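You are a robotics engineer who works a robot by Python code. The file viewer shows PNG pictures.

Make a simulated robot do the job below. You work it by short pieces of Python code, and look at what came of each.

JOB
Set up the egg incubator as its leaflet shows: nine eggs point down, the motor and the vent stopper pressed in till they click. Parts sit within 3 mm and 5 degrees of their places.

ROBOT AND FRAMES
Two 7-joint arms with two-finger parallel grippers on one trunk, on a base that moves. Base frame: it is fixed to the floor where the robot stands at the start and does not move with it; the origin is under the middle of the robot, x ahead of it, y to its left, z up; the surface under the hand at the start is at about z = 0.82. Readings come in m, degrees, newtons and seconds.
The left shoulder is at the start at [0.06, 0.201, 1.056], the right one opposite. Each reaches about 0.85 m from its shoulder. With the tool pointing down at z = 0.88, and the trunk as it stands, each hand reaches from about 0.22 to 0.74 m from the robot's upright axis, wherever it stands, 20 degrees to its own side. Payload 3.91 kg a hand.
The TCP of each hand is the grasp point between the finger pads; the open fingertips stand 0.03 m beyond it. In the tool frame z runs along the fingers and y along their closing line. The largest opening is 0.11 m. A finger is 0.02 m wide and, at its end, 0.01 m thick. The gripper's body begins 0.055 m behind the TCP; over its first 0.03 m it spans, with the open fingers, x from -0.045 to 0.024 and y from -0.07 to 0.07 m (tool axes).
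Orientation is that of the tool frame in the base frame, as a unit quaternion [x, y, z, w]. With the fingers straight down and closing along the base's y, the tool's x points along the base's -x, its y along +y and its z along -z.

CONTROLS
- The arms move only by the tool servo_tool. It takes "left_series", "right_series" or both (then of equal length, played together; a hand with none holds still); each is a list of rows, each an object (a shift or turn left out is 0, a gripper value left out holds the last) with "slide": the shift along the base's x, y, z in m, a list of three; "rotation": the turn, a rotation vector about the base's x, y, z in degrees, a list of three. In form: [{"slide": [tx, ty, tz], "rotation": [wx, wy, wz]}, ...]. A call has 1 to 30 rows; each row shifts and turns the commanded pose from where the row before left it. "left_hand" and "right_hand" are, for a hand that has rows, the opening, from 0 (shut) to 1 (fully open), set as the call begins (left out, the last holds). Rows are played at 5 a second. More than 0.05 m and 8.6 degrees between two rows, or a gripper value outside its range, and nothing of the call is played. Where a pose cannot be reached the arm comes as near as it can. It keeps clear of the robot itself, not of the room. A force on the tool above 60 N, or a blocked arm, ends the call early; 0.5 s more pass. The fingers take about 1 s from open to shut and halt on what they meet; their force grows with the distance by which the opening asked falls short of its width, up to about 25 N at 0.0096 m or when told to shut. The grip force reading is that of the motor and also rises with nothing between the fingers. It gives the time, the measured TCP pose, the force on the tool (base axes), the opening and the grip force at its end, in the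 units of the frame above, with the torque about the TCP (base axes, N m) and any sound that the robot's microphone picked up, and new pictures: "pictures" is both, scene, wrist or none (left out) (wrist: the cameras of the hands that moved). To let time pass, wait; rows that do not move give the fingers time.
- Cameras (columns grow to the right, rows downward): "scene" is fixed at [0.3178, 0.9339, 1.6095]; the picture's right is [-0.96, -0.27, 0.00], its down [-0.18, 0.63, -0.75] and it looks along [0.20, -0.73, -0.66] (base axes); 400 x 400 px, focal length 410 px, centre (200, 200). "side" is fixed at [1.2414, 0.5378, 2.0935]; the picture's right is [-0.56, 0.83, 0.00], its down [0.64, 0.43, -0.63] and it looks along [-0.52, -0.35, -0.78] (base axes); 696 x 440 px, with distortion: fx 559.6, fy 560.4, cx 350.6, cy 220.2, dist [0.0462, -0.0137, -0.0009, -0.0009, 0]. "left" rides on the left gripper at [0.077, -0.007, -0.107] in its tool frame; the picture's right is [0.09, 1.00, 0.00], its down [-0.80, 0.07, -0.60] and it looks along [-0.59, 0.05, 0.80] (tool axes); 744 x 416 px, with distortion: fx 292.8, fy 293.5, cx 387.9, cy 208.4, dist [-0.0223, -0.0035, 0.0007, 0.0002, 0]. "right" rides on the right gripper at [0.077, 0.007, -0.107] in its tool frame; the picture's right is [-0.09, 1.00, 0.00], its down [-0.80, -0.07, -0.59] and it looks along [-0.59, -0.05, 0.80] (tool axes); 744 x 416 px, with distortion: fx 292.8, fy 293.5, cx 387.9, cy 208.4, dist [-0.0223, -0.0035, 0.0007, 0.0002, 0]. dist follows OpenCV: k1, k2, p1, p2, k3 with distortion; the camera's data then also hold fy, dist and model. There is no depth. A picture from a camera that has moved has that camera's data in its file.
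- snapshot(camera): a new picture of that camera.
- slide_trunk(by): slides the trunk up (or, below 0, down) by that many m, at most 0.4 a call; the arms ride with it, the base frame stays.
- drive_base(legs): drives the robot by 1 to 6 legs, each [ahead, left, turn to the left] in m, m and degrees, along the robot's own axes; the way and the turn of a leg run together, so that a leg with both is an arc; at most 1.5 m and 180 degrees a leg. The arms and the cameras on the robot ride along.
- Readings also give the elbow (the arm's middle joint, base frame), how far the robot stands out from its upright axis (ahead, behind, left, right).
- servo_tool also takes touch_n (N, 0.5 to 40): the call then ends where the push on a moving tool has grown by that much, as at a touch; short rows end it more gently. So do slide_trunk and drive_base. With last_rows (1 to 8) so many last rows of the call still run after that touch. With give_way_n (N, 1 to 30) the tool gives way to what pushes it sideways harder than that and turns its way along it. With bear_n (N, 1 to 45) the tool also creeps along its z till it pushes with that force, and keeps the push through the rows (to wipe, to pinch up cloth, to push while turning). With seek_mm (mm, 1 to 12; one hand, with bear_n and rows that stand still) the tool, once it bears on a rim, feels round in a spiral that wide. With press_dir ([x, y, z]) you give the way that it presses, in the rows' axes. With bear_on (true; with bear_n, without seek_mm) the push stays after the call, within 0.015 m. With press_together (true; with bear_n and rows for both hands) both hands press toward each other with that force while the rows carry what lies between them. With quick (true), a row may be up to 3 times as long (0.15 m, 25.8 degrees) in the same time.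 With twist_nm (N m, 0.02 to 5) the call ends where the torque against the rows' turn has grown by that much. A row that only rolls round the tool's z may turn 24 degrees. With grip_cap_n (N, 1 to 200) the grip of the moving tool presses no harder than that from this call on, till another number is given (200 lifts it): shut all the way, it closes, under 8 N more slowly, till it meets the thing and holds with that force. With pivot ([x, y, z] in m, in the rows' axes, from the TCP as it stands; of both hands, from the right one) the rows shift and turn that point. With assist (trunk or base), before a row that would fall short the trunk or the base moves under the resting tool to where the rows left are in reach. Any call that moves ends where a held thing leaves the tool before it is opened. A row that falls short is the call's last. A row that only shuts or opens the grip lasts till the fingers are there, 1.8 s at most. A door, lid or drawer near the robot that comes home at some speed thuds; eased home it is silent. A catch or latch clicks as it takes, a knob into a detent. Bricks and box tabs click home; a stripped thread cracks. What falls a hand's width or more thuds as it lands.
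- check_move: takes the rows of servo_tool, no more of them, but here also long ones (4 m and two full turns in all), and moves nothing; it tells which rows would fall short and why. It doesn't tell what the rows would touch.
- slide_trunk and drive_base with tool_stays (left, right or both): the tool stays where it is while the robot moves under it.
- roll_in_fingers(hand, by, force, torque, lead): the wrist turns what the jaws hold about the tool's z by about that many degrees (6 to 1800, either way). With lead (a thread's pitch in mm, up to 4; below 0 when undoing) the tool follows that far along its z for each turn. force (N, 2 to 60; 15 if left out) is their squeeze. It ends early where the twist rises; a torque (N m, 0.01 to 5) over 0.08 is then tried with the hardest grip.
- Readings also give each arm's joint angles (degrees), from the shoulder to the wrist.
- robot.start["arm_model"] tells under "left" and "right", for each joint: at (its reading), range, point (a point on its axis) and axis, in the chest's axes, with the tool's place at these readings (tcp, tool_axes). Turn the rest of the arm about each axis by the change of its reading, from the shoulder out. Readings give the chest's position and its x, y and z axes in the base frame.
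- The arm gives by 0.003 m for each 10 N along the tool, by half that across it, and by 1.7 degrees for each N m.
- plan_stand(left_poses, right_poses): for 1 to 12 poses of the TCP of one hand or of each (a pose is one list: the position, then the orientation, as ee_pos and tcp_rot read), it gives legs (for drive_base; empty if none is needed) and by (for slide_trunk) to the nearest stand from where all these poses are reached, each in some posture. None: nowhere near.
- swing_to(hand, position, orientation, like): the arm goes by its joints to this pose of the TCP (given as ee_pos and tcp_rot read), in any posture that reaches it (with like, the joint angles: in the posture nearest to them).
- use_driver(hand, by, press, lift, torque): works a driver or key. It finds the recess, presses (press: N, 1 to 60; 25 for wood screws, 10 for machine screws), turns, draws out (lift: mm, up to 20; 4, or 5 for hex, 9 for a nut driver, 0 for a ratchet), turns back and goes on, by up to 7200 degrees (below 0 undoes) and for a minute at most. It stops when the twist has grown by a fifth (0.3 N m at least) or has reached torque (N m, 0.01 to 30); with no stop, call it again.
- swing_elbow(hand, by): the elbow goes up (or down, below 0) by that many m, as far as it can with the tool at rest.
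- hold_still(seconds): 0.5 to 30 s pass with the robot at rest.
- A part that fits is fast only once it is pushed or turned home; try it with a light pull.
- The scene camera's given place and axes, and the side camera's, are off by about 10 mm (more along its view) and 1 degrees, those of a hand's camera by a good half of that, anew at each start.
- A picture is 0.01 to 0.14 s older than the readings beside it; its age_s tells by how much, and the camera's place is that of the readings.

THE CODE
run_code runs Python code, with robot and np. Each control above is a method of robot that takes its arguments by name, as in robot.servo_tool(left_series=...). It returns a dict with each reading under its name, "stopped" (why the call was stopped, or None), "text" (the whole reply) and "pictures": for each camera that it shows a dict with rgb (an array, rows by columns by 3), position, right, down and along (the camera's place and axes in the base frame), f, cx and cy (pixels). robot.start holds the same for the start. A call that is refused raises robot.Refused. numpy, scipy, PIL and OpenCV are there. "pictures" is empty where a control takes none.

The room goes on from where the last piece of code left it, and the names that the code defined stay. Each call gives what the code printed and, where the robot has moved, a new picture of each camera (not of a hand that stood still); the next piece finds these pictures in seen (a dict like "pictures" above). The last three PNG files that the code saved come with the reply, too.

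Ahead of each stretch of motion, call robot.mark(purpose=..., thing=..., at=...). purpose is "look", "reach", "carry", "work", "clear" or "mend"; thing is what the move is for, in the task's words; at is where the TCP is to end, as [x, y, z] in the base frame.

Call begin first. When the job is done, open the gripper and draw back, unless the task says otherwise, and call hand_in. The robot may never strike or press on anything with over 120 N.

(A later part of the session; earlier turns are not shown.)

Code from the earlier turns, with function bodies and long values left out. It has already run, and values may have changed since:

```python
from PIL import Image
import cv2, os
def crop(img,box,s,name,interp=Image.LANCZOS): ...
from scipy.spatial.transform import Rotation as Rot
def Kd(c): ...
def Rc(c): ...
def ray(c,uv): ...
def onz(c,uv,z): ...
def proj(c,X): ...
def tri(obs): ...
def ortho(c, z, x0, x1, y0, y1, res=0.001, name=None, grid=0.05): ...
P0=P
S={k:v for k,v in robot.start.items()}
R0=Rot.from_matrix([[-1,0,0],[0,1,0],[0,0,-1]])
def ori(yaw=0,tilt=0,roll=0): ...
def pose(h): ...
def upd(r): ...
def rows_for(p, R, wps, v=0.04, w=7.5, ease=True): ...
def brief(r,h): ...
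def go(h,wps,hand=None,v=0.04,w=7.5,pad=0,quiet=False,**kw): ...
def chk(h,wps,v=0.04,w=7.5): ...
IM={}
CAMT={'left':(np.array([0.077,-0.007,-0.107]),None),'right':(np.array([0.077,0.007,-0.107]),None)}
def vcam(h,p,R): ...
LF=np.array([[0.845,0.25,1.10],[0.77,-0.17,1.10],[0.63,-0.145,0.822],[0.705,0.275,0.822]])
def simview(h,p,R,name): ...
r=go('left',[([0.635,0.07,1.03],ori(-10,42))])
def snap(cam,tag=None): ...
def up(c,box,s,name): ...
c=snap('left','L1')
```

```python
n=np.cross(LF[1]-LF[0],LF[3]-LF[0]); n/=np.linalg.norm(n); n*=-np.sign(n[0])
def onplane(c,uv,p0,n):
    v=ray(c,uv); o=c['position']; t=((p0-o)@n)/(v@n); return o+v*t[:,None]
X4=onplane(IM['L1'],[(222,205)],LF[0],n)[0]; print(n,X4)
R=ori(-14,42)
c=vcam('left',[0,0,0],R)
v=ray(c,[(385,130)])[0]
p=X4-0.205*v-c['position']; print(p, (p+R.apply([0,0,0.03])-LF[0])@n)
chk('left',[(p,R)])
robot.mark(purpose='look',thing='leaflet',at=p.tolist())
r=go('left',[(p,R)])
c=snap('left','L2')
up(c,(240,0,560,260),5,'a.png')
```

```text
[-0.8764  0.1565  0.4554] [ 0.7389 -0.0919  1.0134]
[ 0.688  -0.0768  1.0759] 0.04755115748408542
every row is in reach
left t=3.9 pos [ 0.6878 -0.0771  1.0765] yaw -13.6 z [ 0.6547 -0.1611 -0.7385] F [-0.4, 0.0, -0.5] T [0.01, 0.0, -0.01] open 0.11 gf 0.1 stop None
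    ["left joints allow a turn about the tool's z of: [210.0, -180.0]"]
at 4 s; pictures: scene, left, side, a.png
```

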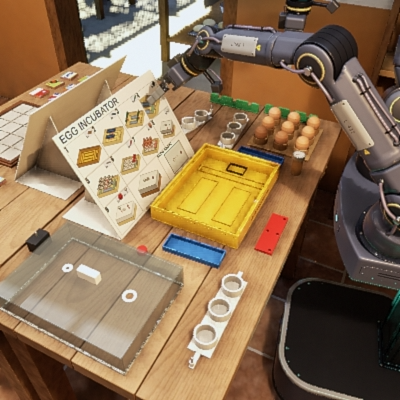

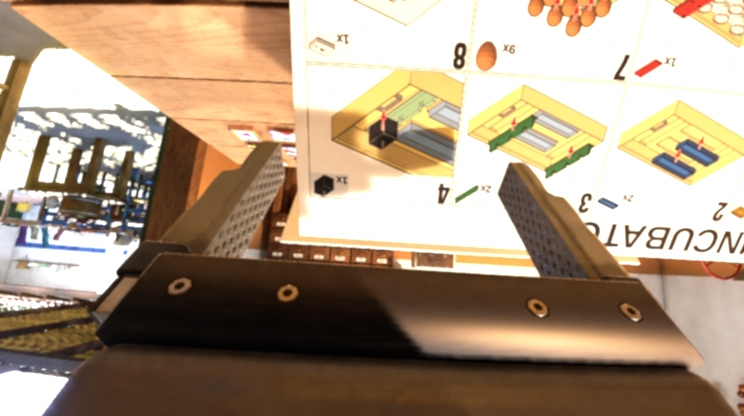

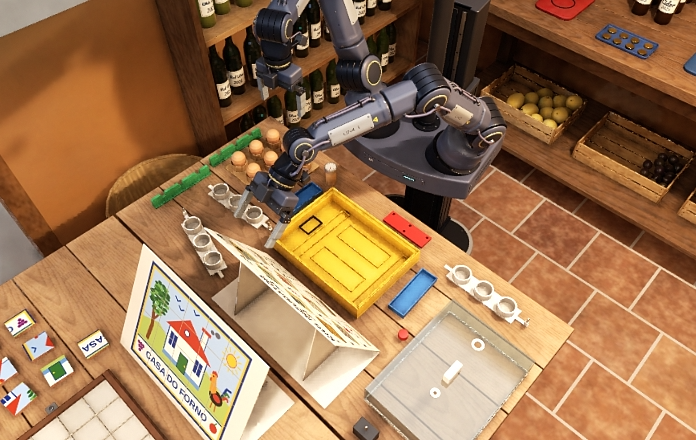

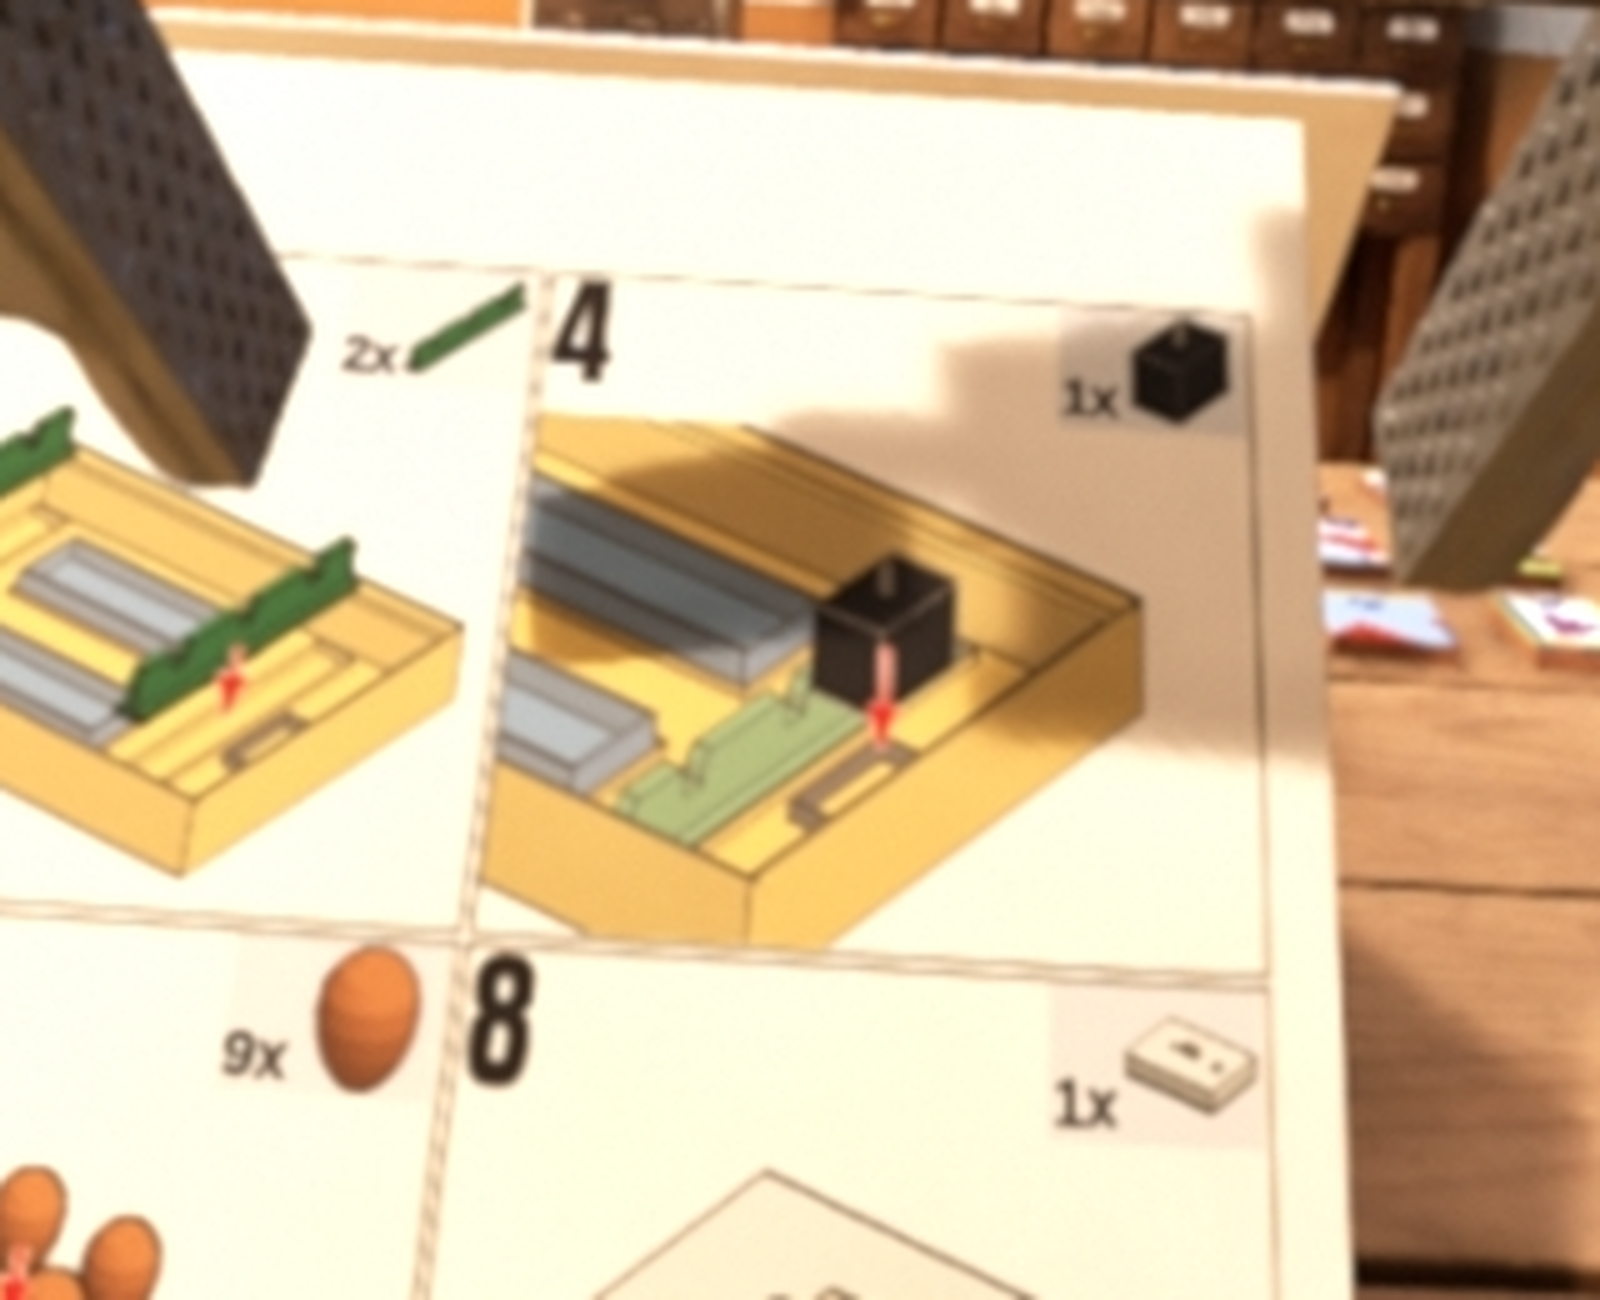

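```python
for k in ['le0','L1','L2']:
    c=IM[k]; p,R=c['tcp']; print(k,R.inv().apply(c['position']-p),np.degrees(Rot.from_matrix((Rc(c)@R.as_matrix())@CAMT['left'][1].T).as_rotvec()))
robot.mark(purpose='reach',thing='left water tray',at=[0.50,0.26,0.99])
r=go('left',[([0.56,0.02,1.03],ori(-10,15)),([0.50,0.06,1.01],ori(-10,0))])
c=snap('left','L3')
up(c,(60,0,700,280),2.5,'a.png')
r=go('left',[([0.50,0.26,0.99],ori(-6,0))])
c=snap('left','L4')
up(c,(60,0,700,280),2.5,'b.png')
for k in ['L3','L4']:
    c=IM[k]; p,R=c['tcp']; print(k,R.inv().apply(c['position']-p),np.degrees(Rot.from_matrix((Rc(c)@R.as_matrix())@CAMT['left'][1].T).as_rotvec()))
```

```text
le0 [ 0.0771 -0.007  -0.1088] [0. 0. 0.]
L1 [ 0.0771 -0.0083 -0.1081] [0.038  0.0834 0.0848]
L2 [ 0.0794 -0.0071 -0.1093] [ 0.1806 -0.0404  0.0146]
left t=6.2 pos [0.4987 0.0611 1.0096] yaw -10.3 z [ 0.0004  0.004  -1.    ] F [-0.3, -0.1, -0.5] T [-0.01, 0.06, -0.03] open 0.11 gf 0.0 stop None
    ["left joints allow a turn about the tool's z of: [220.0, -200.0]"]
left t=8.1 pos [0.4998 0.2607 0.9896] yaw -6.3 z [-0.0022 -0.0039 -1.    ] F [-0.4, -0.4, 0.3] T [-0.01, 0.0, 0.0] open 0.11 gf 0.1 stop None
    ["left joints allow a turn about the tool's z of: [190.0, -230.0]"]
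L3 [ 0.0786 -0.0083 -0.1051] [0.087  0.0803 0.1902]
L4 [ 0.0797 -0.0071 -0.1053] [0.1831 0.0149 0.2482]
at 8 s; pictures: scene, left, side, a.png, b.png
```

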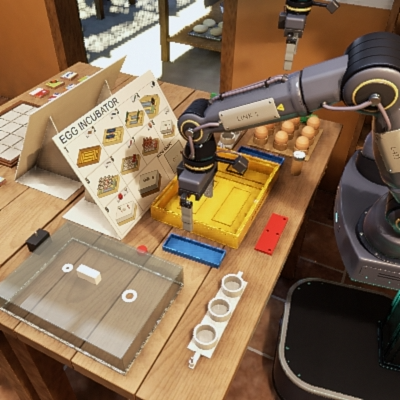

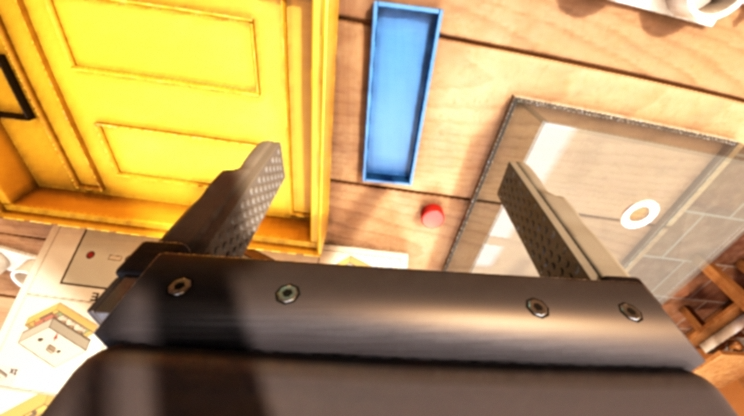

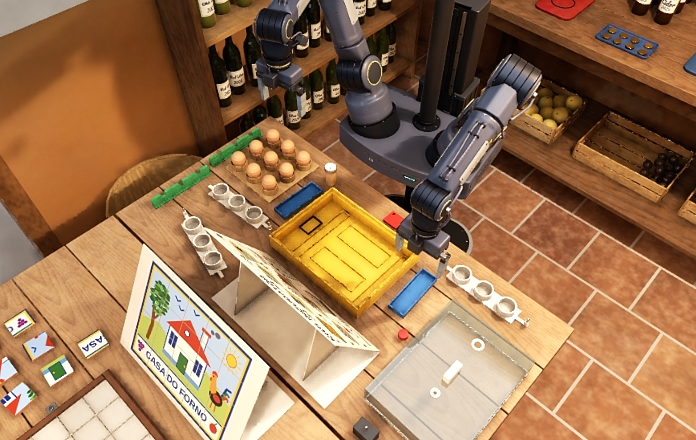

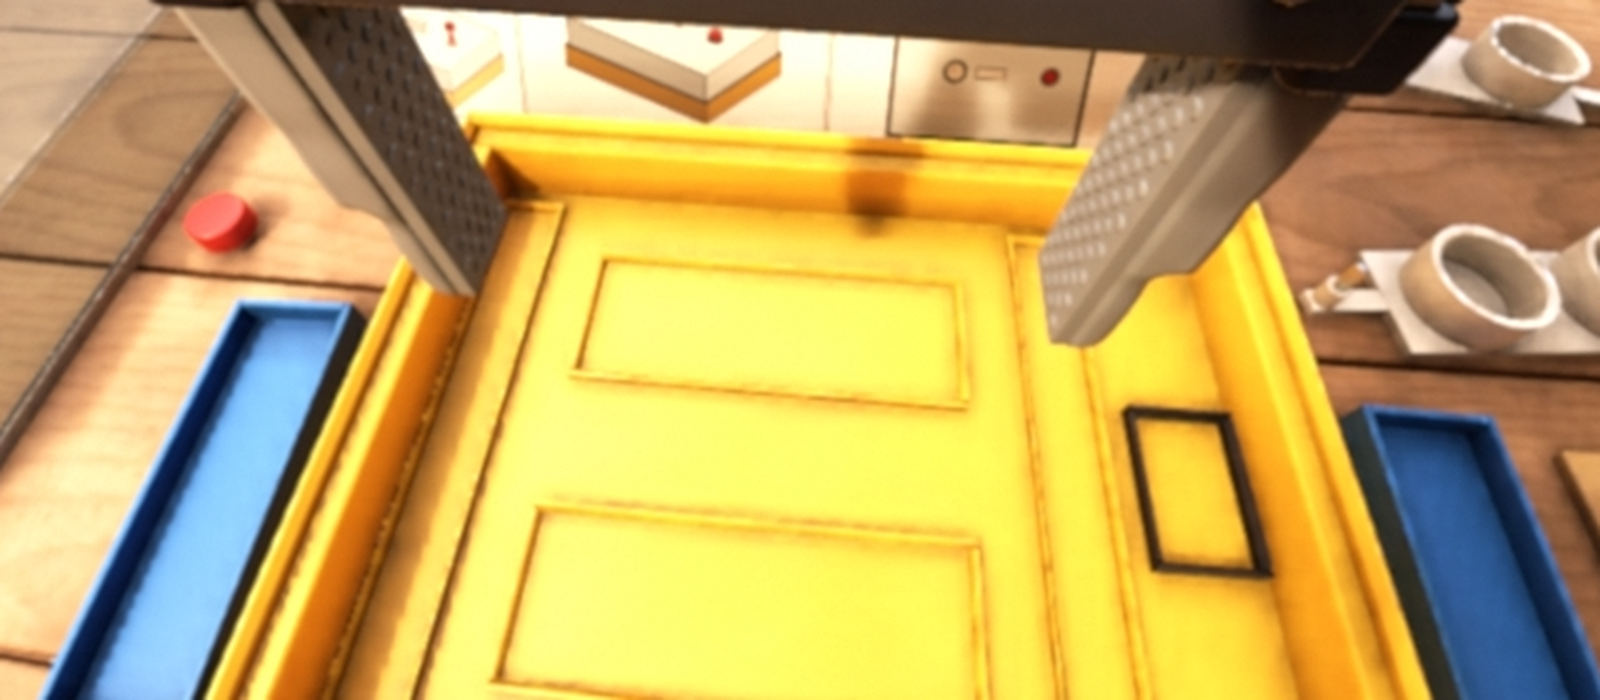

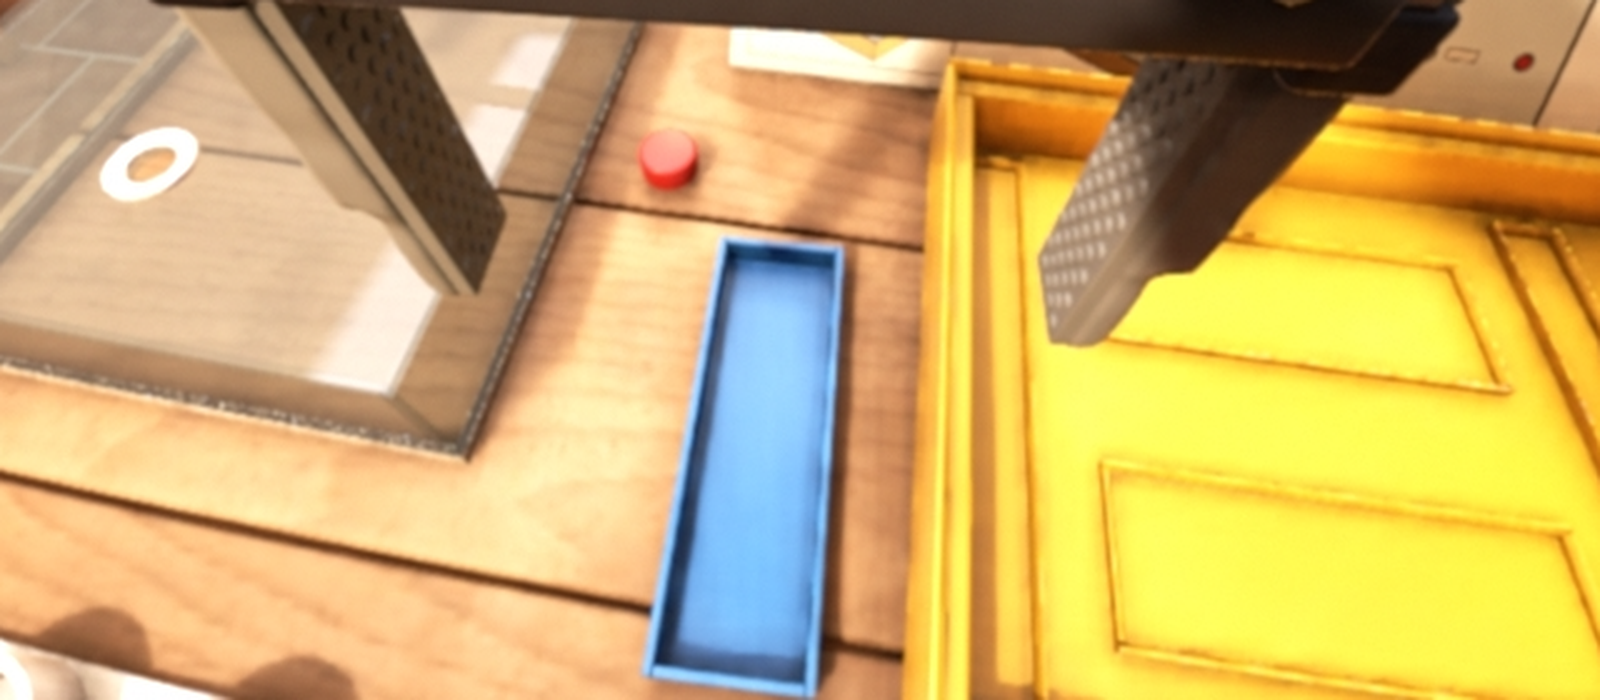

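```python
from PIL import ImageDraw
def zoom(c,box,s,name=None,pts=None,lines=None,step=10,gamma=1.0,interp=Image.BICUBIC):
    a=np.asarray(c['rgb']).astype(np.uint8)
    if gamma!=1: a=(255*(a/255.)**gamma).astype(np.uint8)
    box=[int(b) for b in box]
    im=Image.fromarray(a).crop(box); im=im.resize((int(im.width*s),int(im.height*s)),interp)
    d=ImageDraw.Draw(im)
    f=lambda u,v:((u-box[0]+0.5)*s,(v-box[1]+0.5)*s)
    if step:
        for u in range(int(np.ceil(box[0]/step))*step,box[2],step):
            x,_=f(u,0); d.line([(x,0),(x,6)],fill=(0,255,255)); d.text((x-8,7),str(u),fill=(0,255,255))
            for v in range(int(np.ceil(box[1]/step))*step,box[3],step):
                x,y=f(u,v); d.point([(x,y),(x+1,y),(x-1,y),(x,y+1),(x,y-1)],fill=(0,255,255))
        for v in range(int(np.ceil(box[1]/step))*step,box[3],step):
            _,y=f(0,v); d.line([(0,y),(6,y)],fill=(0,255,255)); d.text((8,y-5),str(v),fill=(0,255,255))
    if pts is not None:
        for u,v in pts:
            x,y=f(u,v); d.line([(x-5,y),(x+5,y)],fill=(255,0,255)); d.line([(x,y-5),(x,y+5)],fill=(255,0,255))
    if lines is not None:
        for L in lines: d.line([f(u,v) for u,v in L],fill=(255,0,255))
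    if name: im.save(name)
    return im
def hcat(ims,name):
    W=sum(i.width for i in ims);H=max(i.height for i in ims);o=Image.new('RGB',(W,H));x=0
    for i in ims:o.paste(i,(x,0));x+=i.width
    o.save(name)
NOM={}
for h,s in(('left',-1),('right',1)):
    NOM[h]=(np.array([0.077,0.007*s,-0.107]),CAMT[h][1])
def toolcam(h,cal=None):
    cal=cal or NOM[h]
    c=dict(P0[h]); c['position']=cal[0]; c['right'],c['down'],c['along']=cal[1]; return c
tips=np.array([[x,y,0.03] for y in(-0.055,0.055) for x in(0.01,-0.01)])
for h,k,nm in(('left','L4','a.png'),('right','ri0','b.png')):
    uv=proj(toolcam(h),tips);print(uv)
    hcat([zoom(IM[k],(215,125,315,225),8,pts=uv),zoom(IM[k],(470,125,570,225),8,pts=uv)],nm)
```

```text
[[281.5742 147.1868]
 [286.1861 181.1259]
 [494.2918 163.8454]
 [483.7296 195.4517]]
[[281.2667 163.3583]
 [291.8944 194.9571]
 [494.0405 146.3496]
 [489.4476 180.3196]]
at 8 s; pictures: a.png, b.png
```

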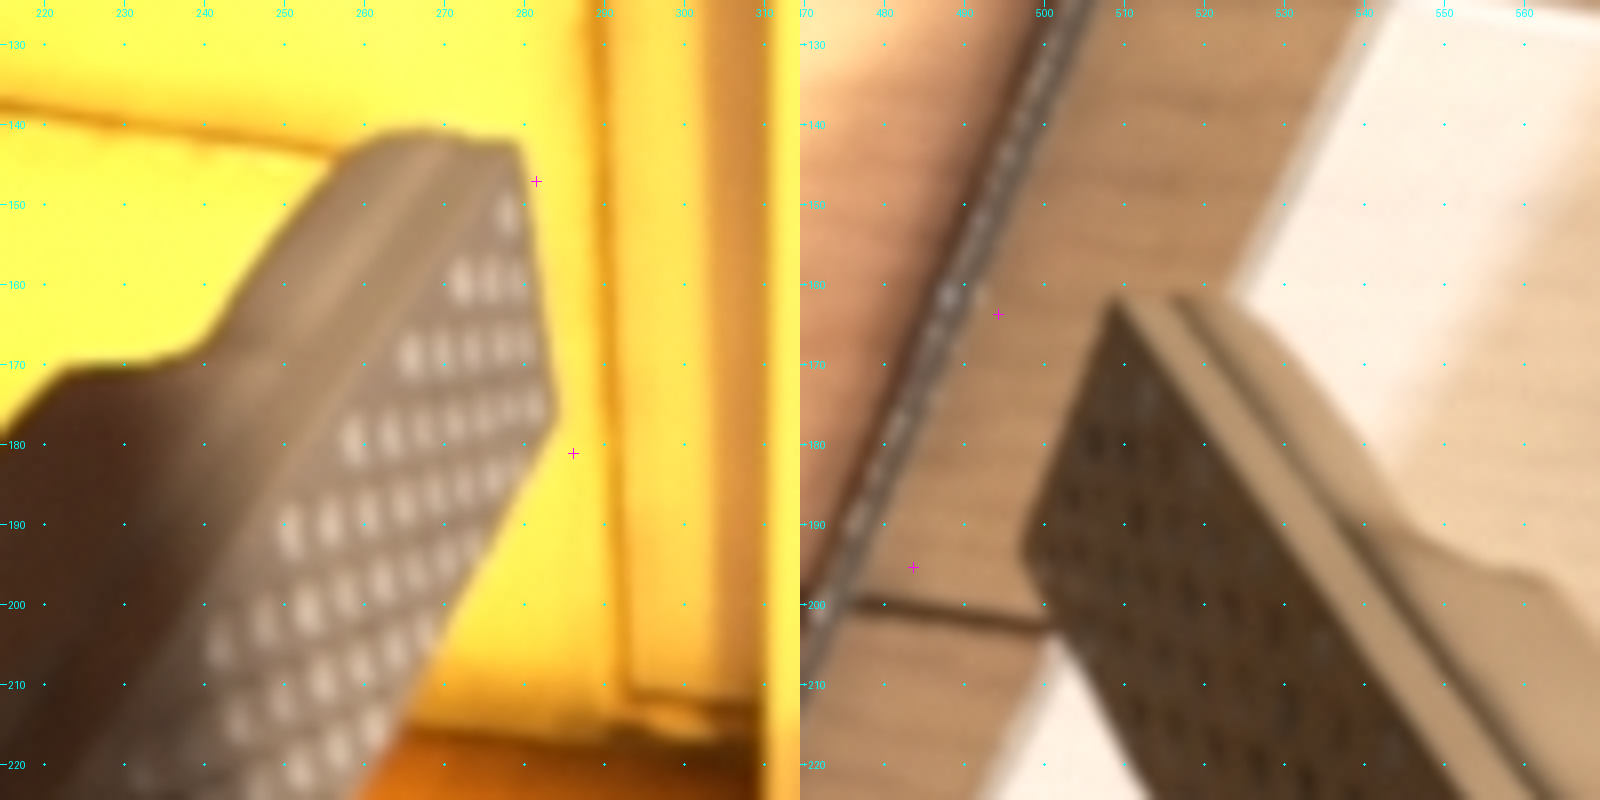

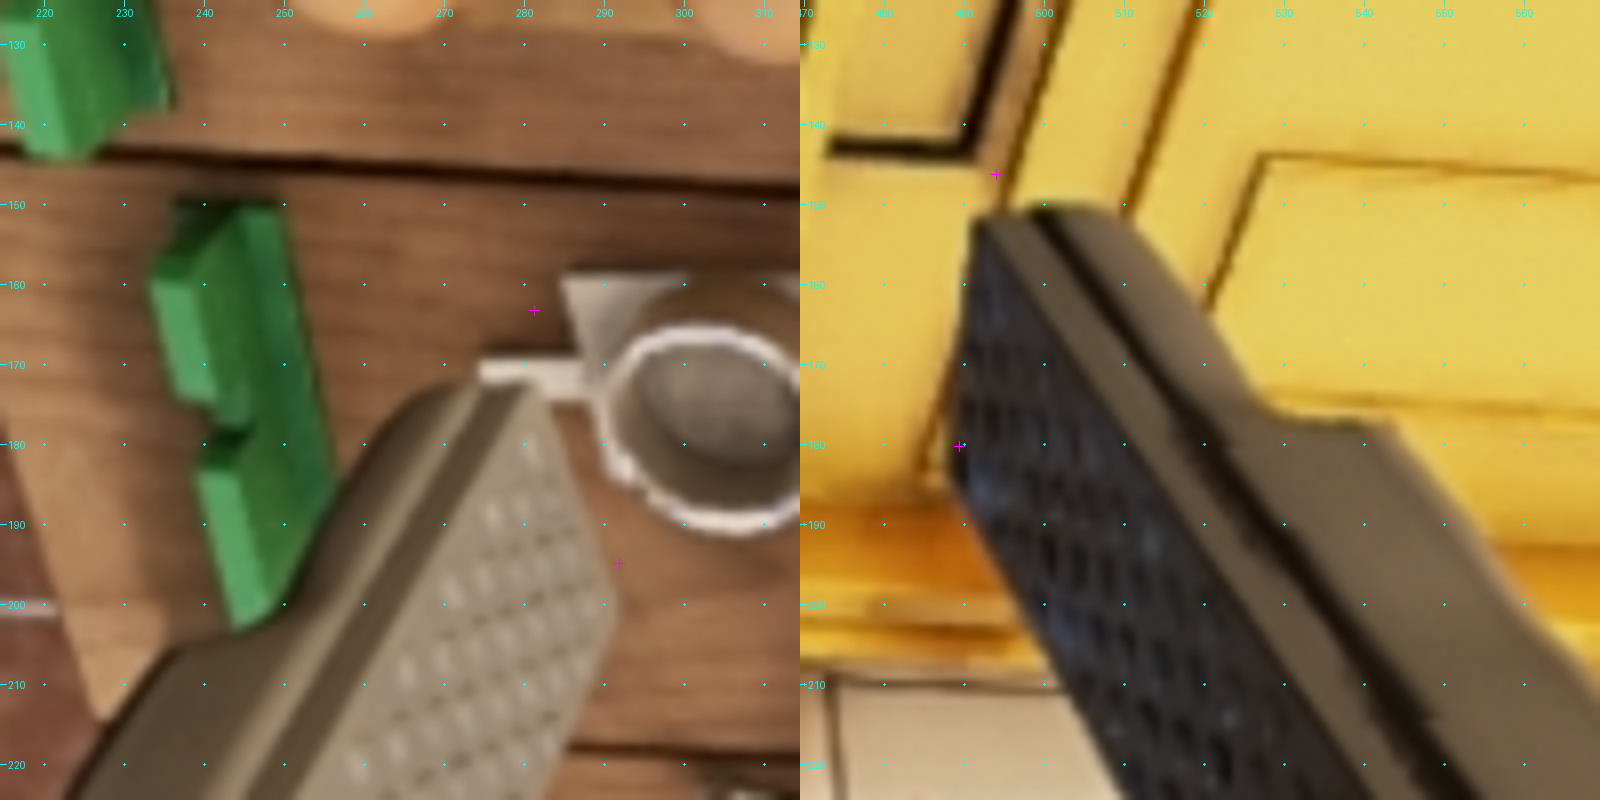

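```python
zoom(IM['L3'],(180,0,580,250),4,'a.png',step=20,gamma=1.8)
zoom(IM['L4'],(0,0,470,270),4,'b.png',step=20,gamma=1.8)
zoom(IM['le0'],(200,0,600,250),4,'c.png',step=20,gamma=1.8)
```

```text
at 8 s; pictures: a.png, b.png, c.png
```

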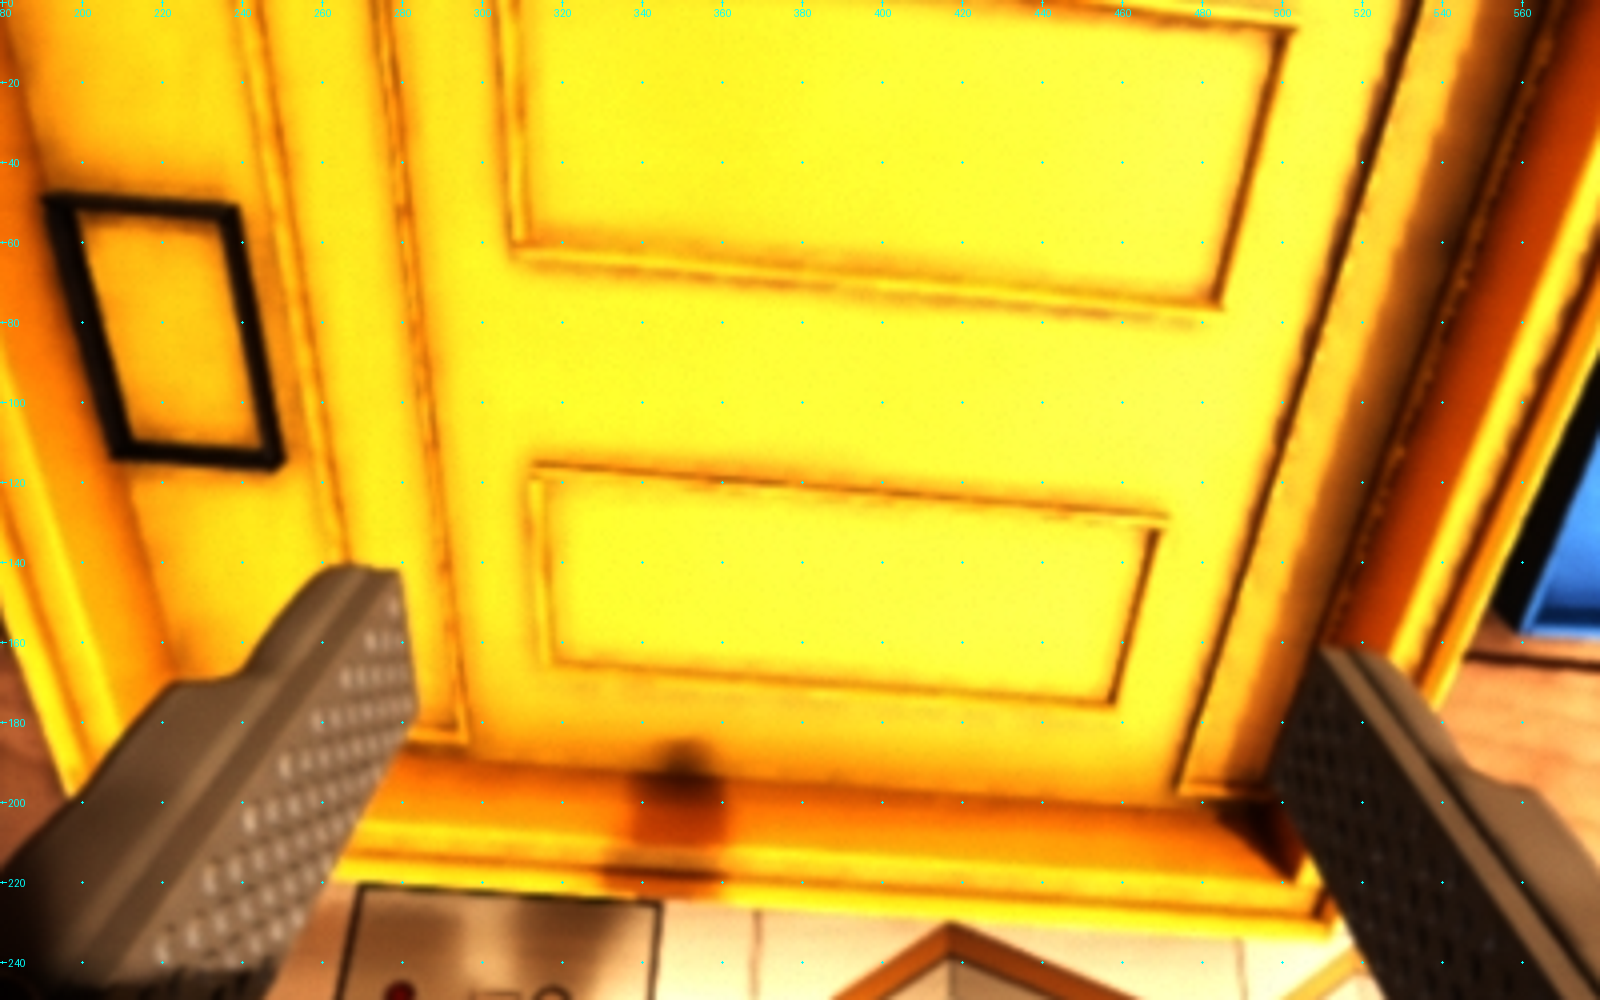

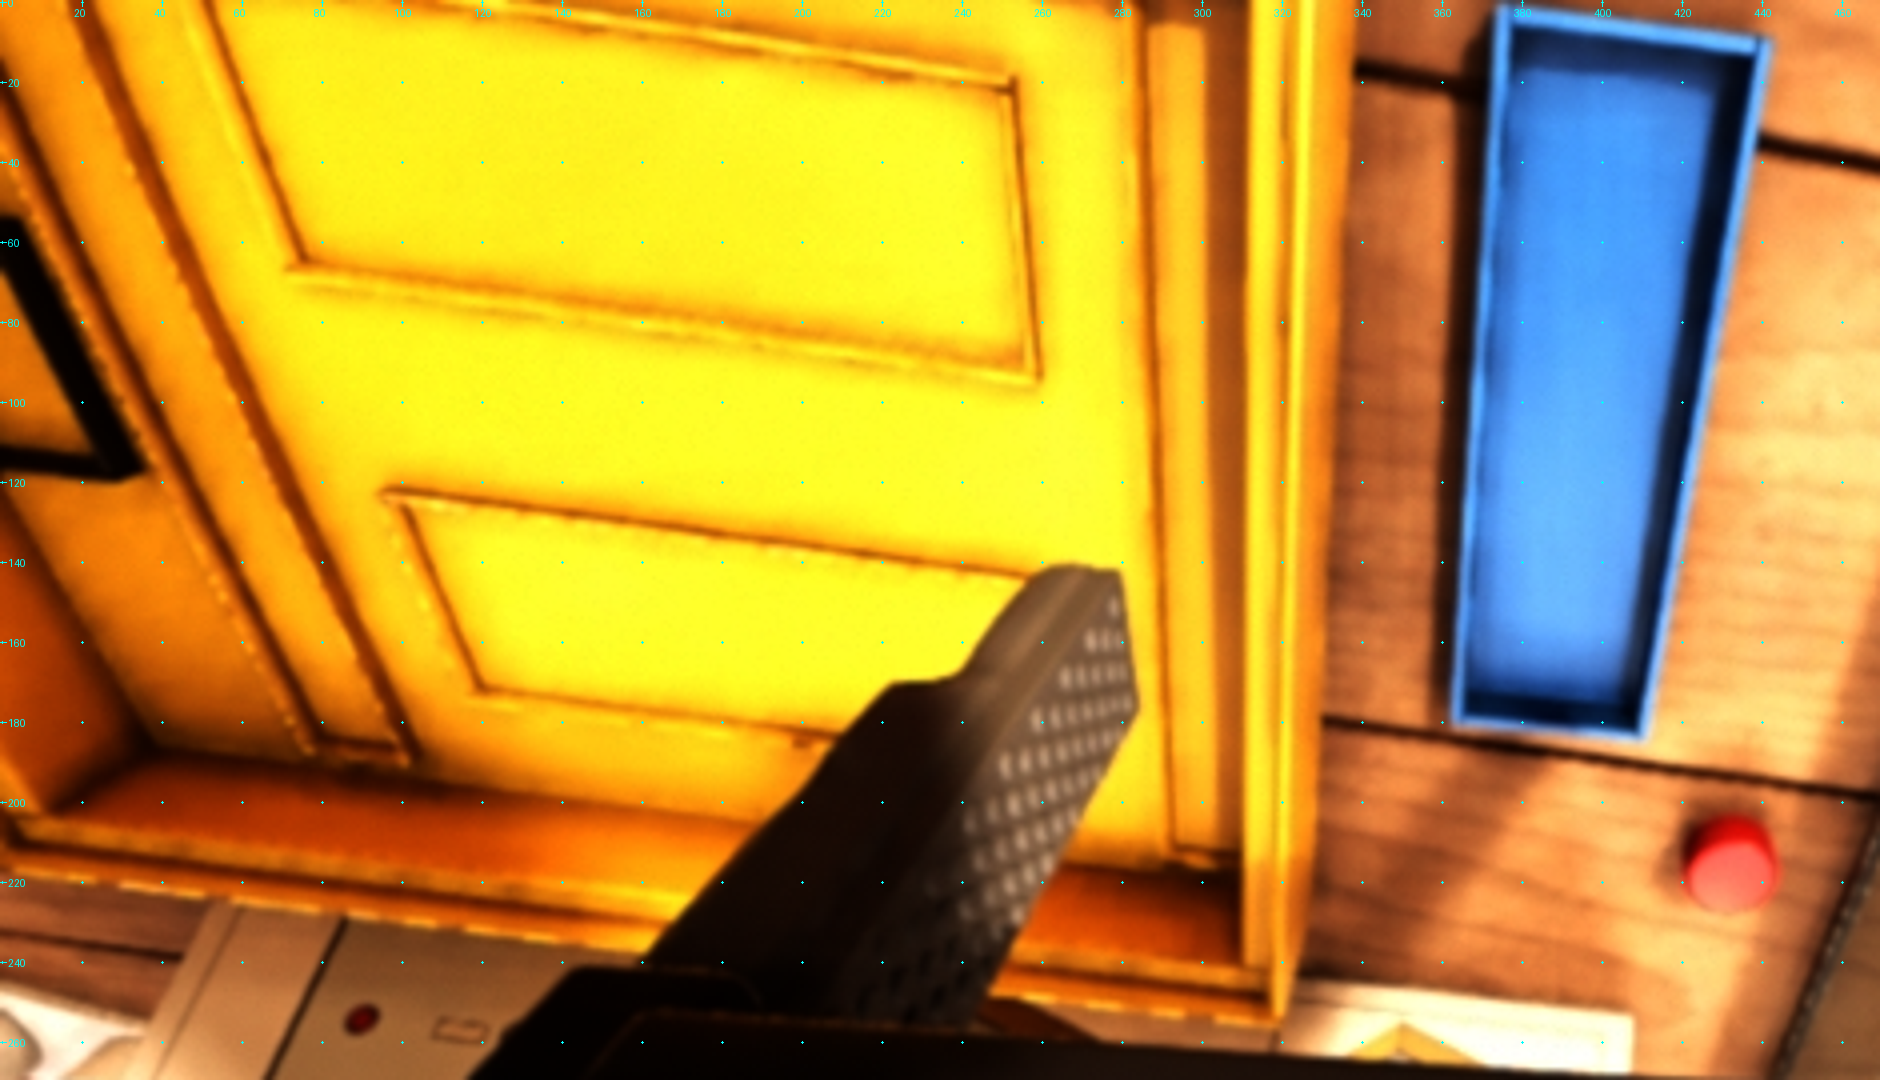

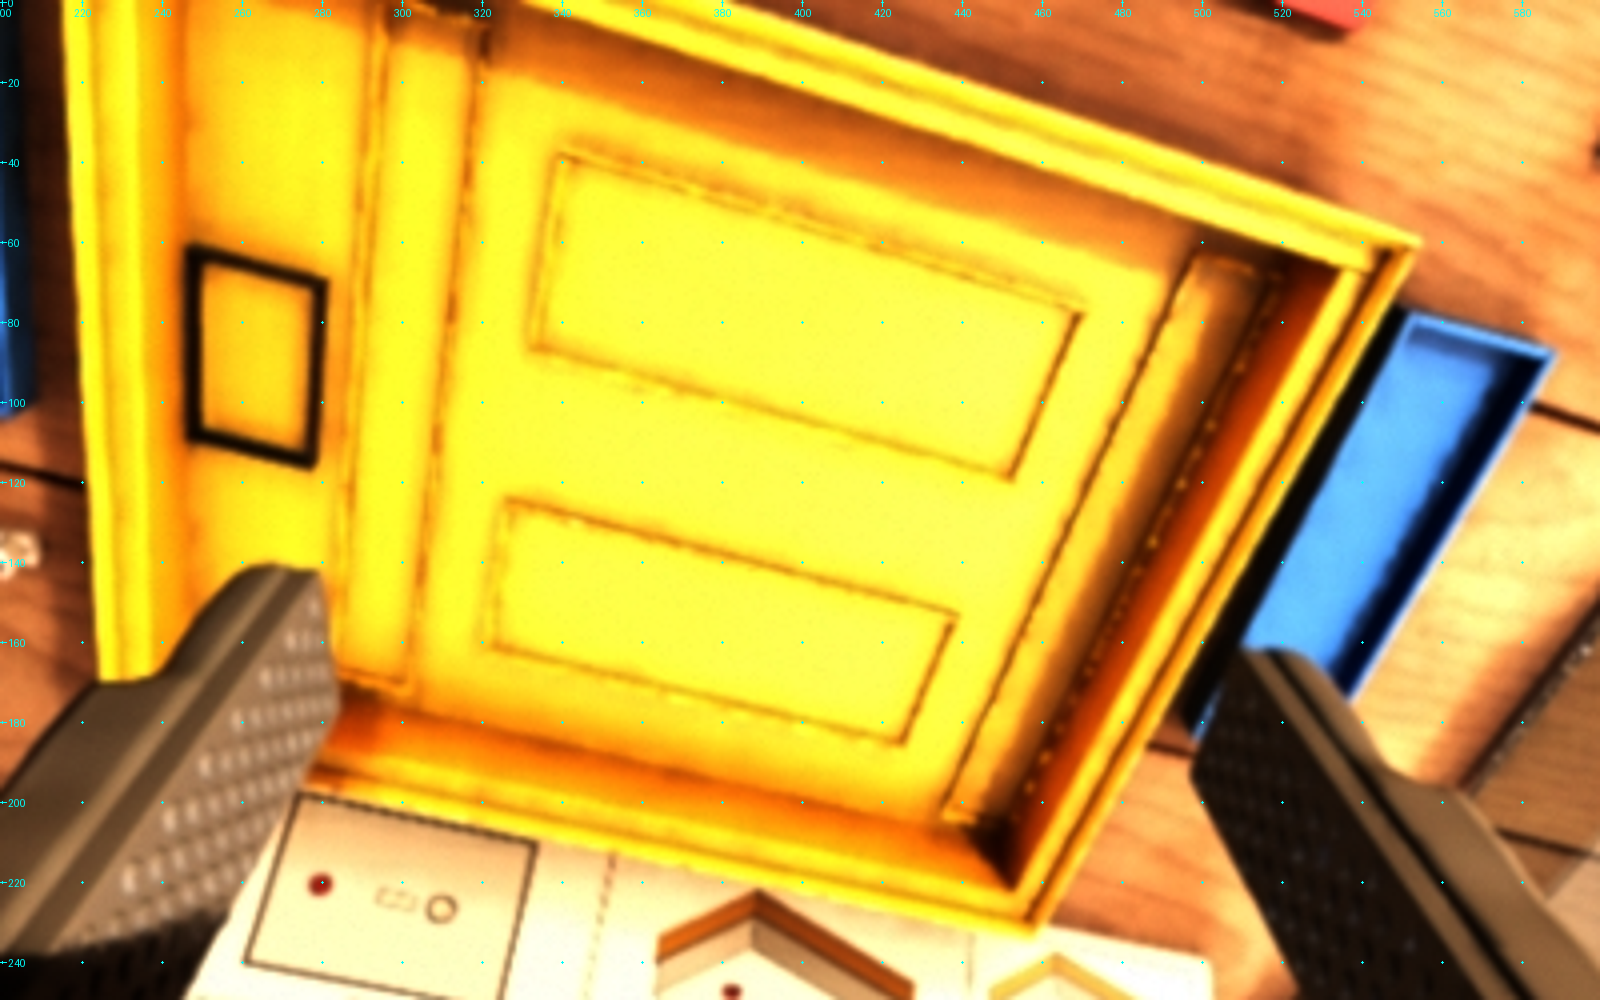

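```python
zoom(IM['L4'],(150,140,670,340),3.5,'a.png',step=20,gamma=0.6)
zoom(IM['ri0'],(150,140,670,340),3.5,'b.png',step=20,gamma=0.6)
zoom(IM['ri0'],(380,0,744,230),4.5,'c.png',step=20,gamma=1.0)
```

```text
at 8 s; pictures: a.png, b.png, c.png
```

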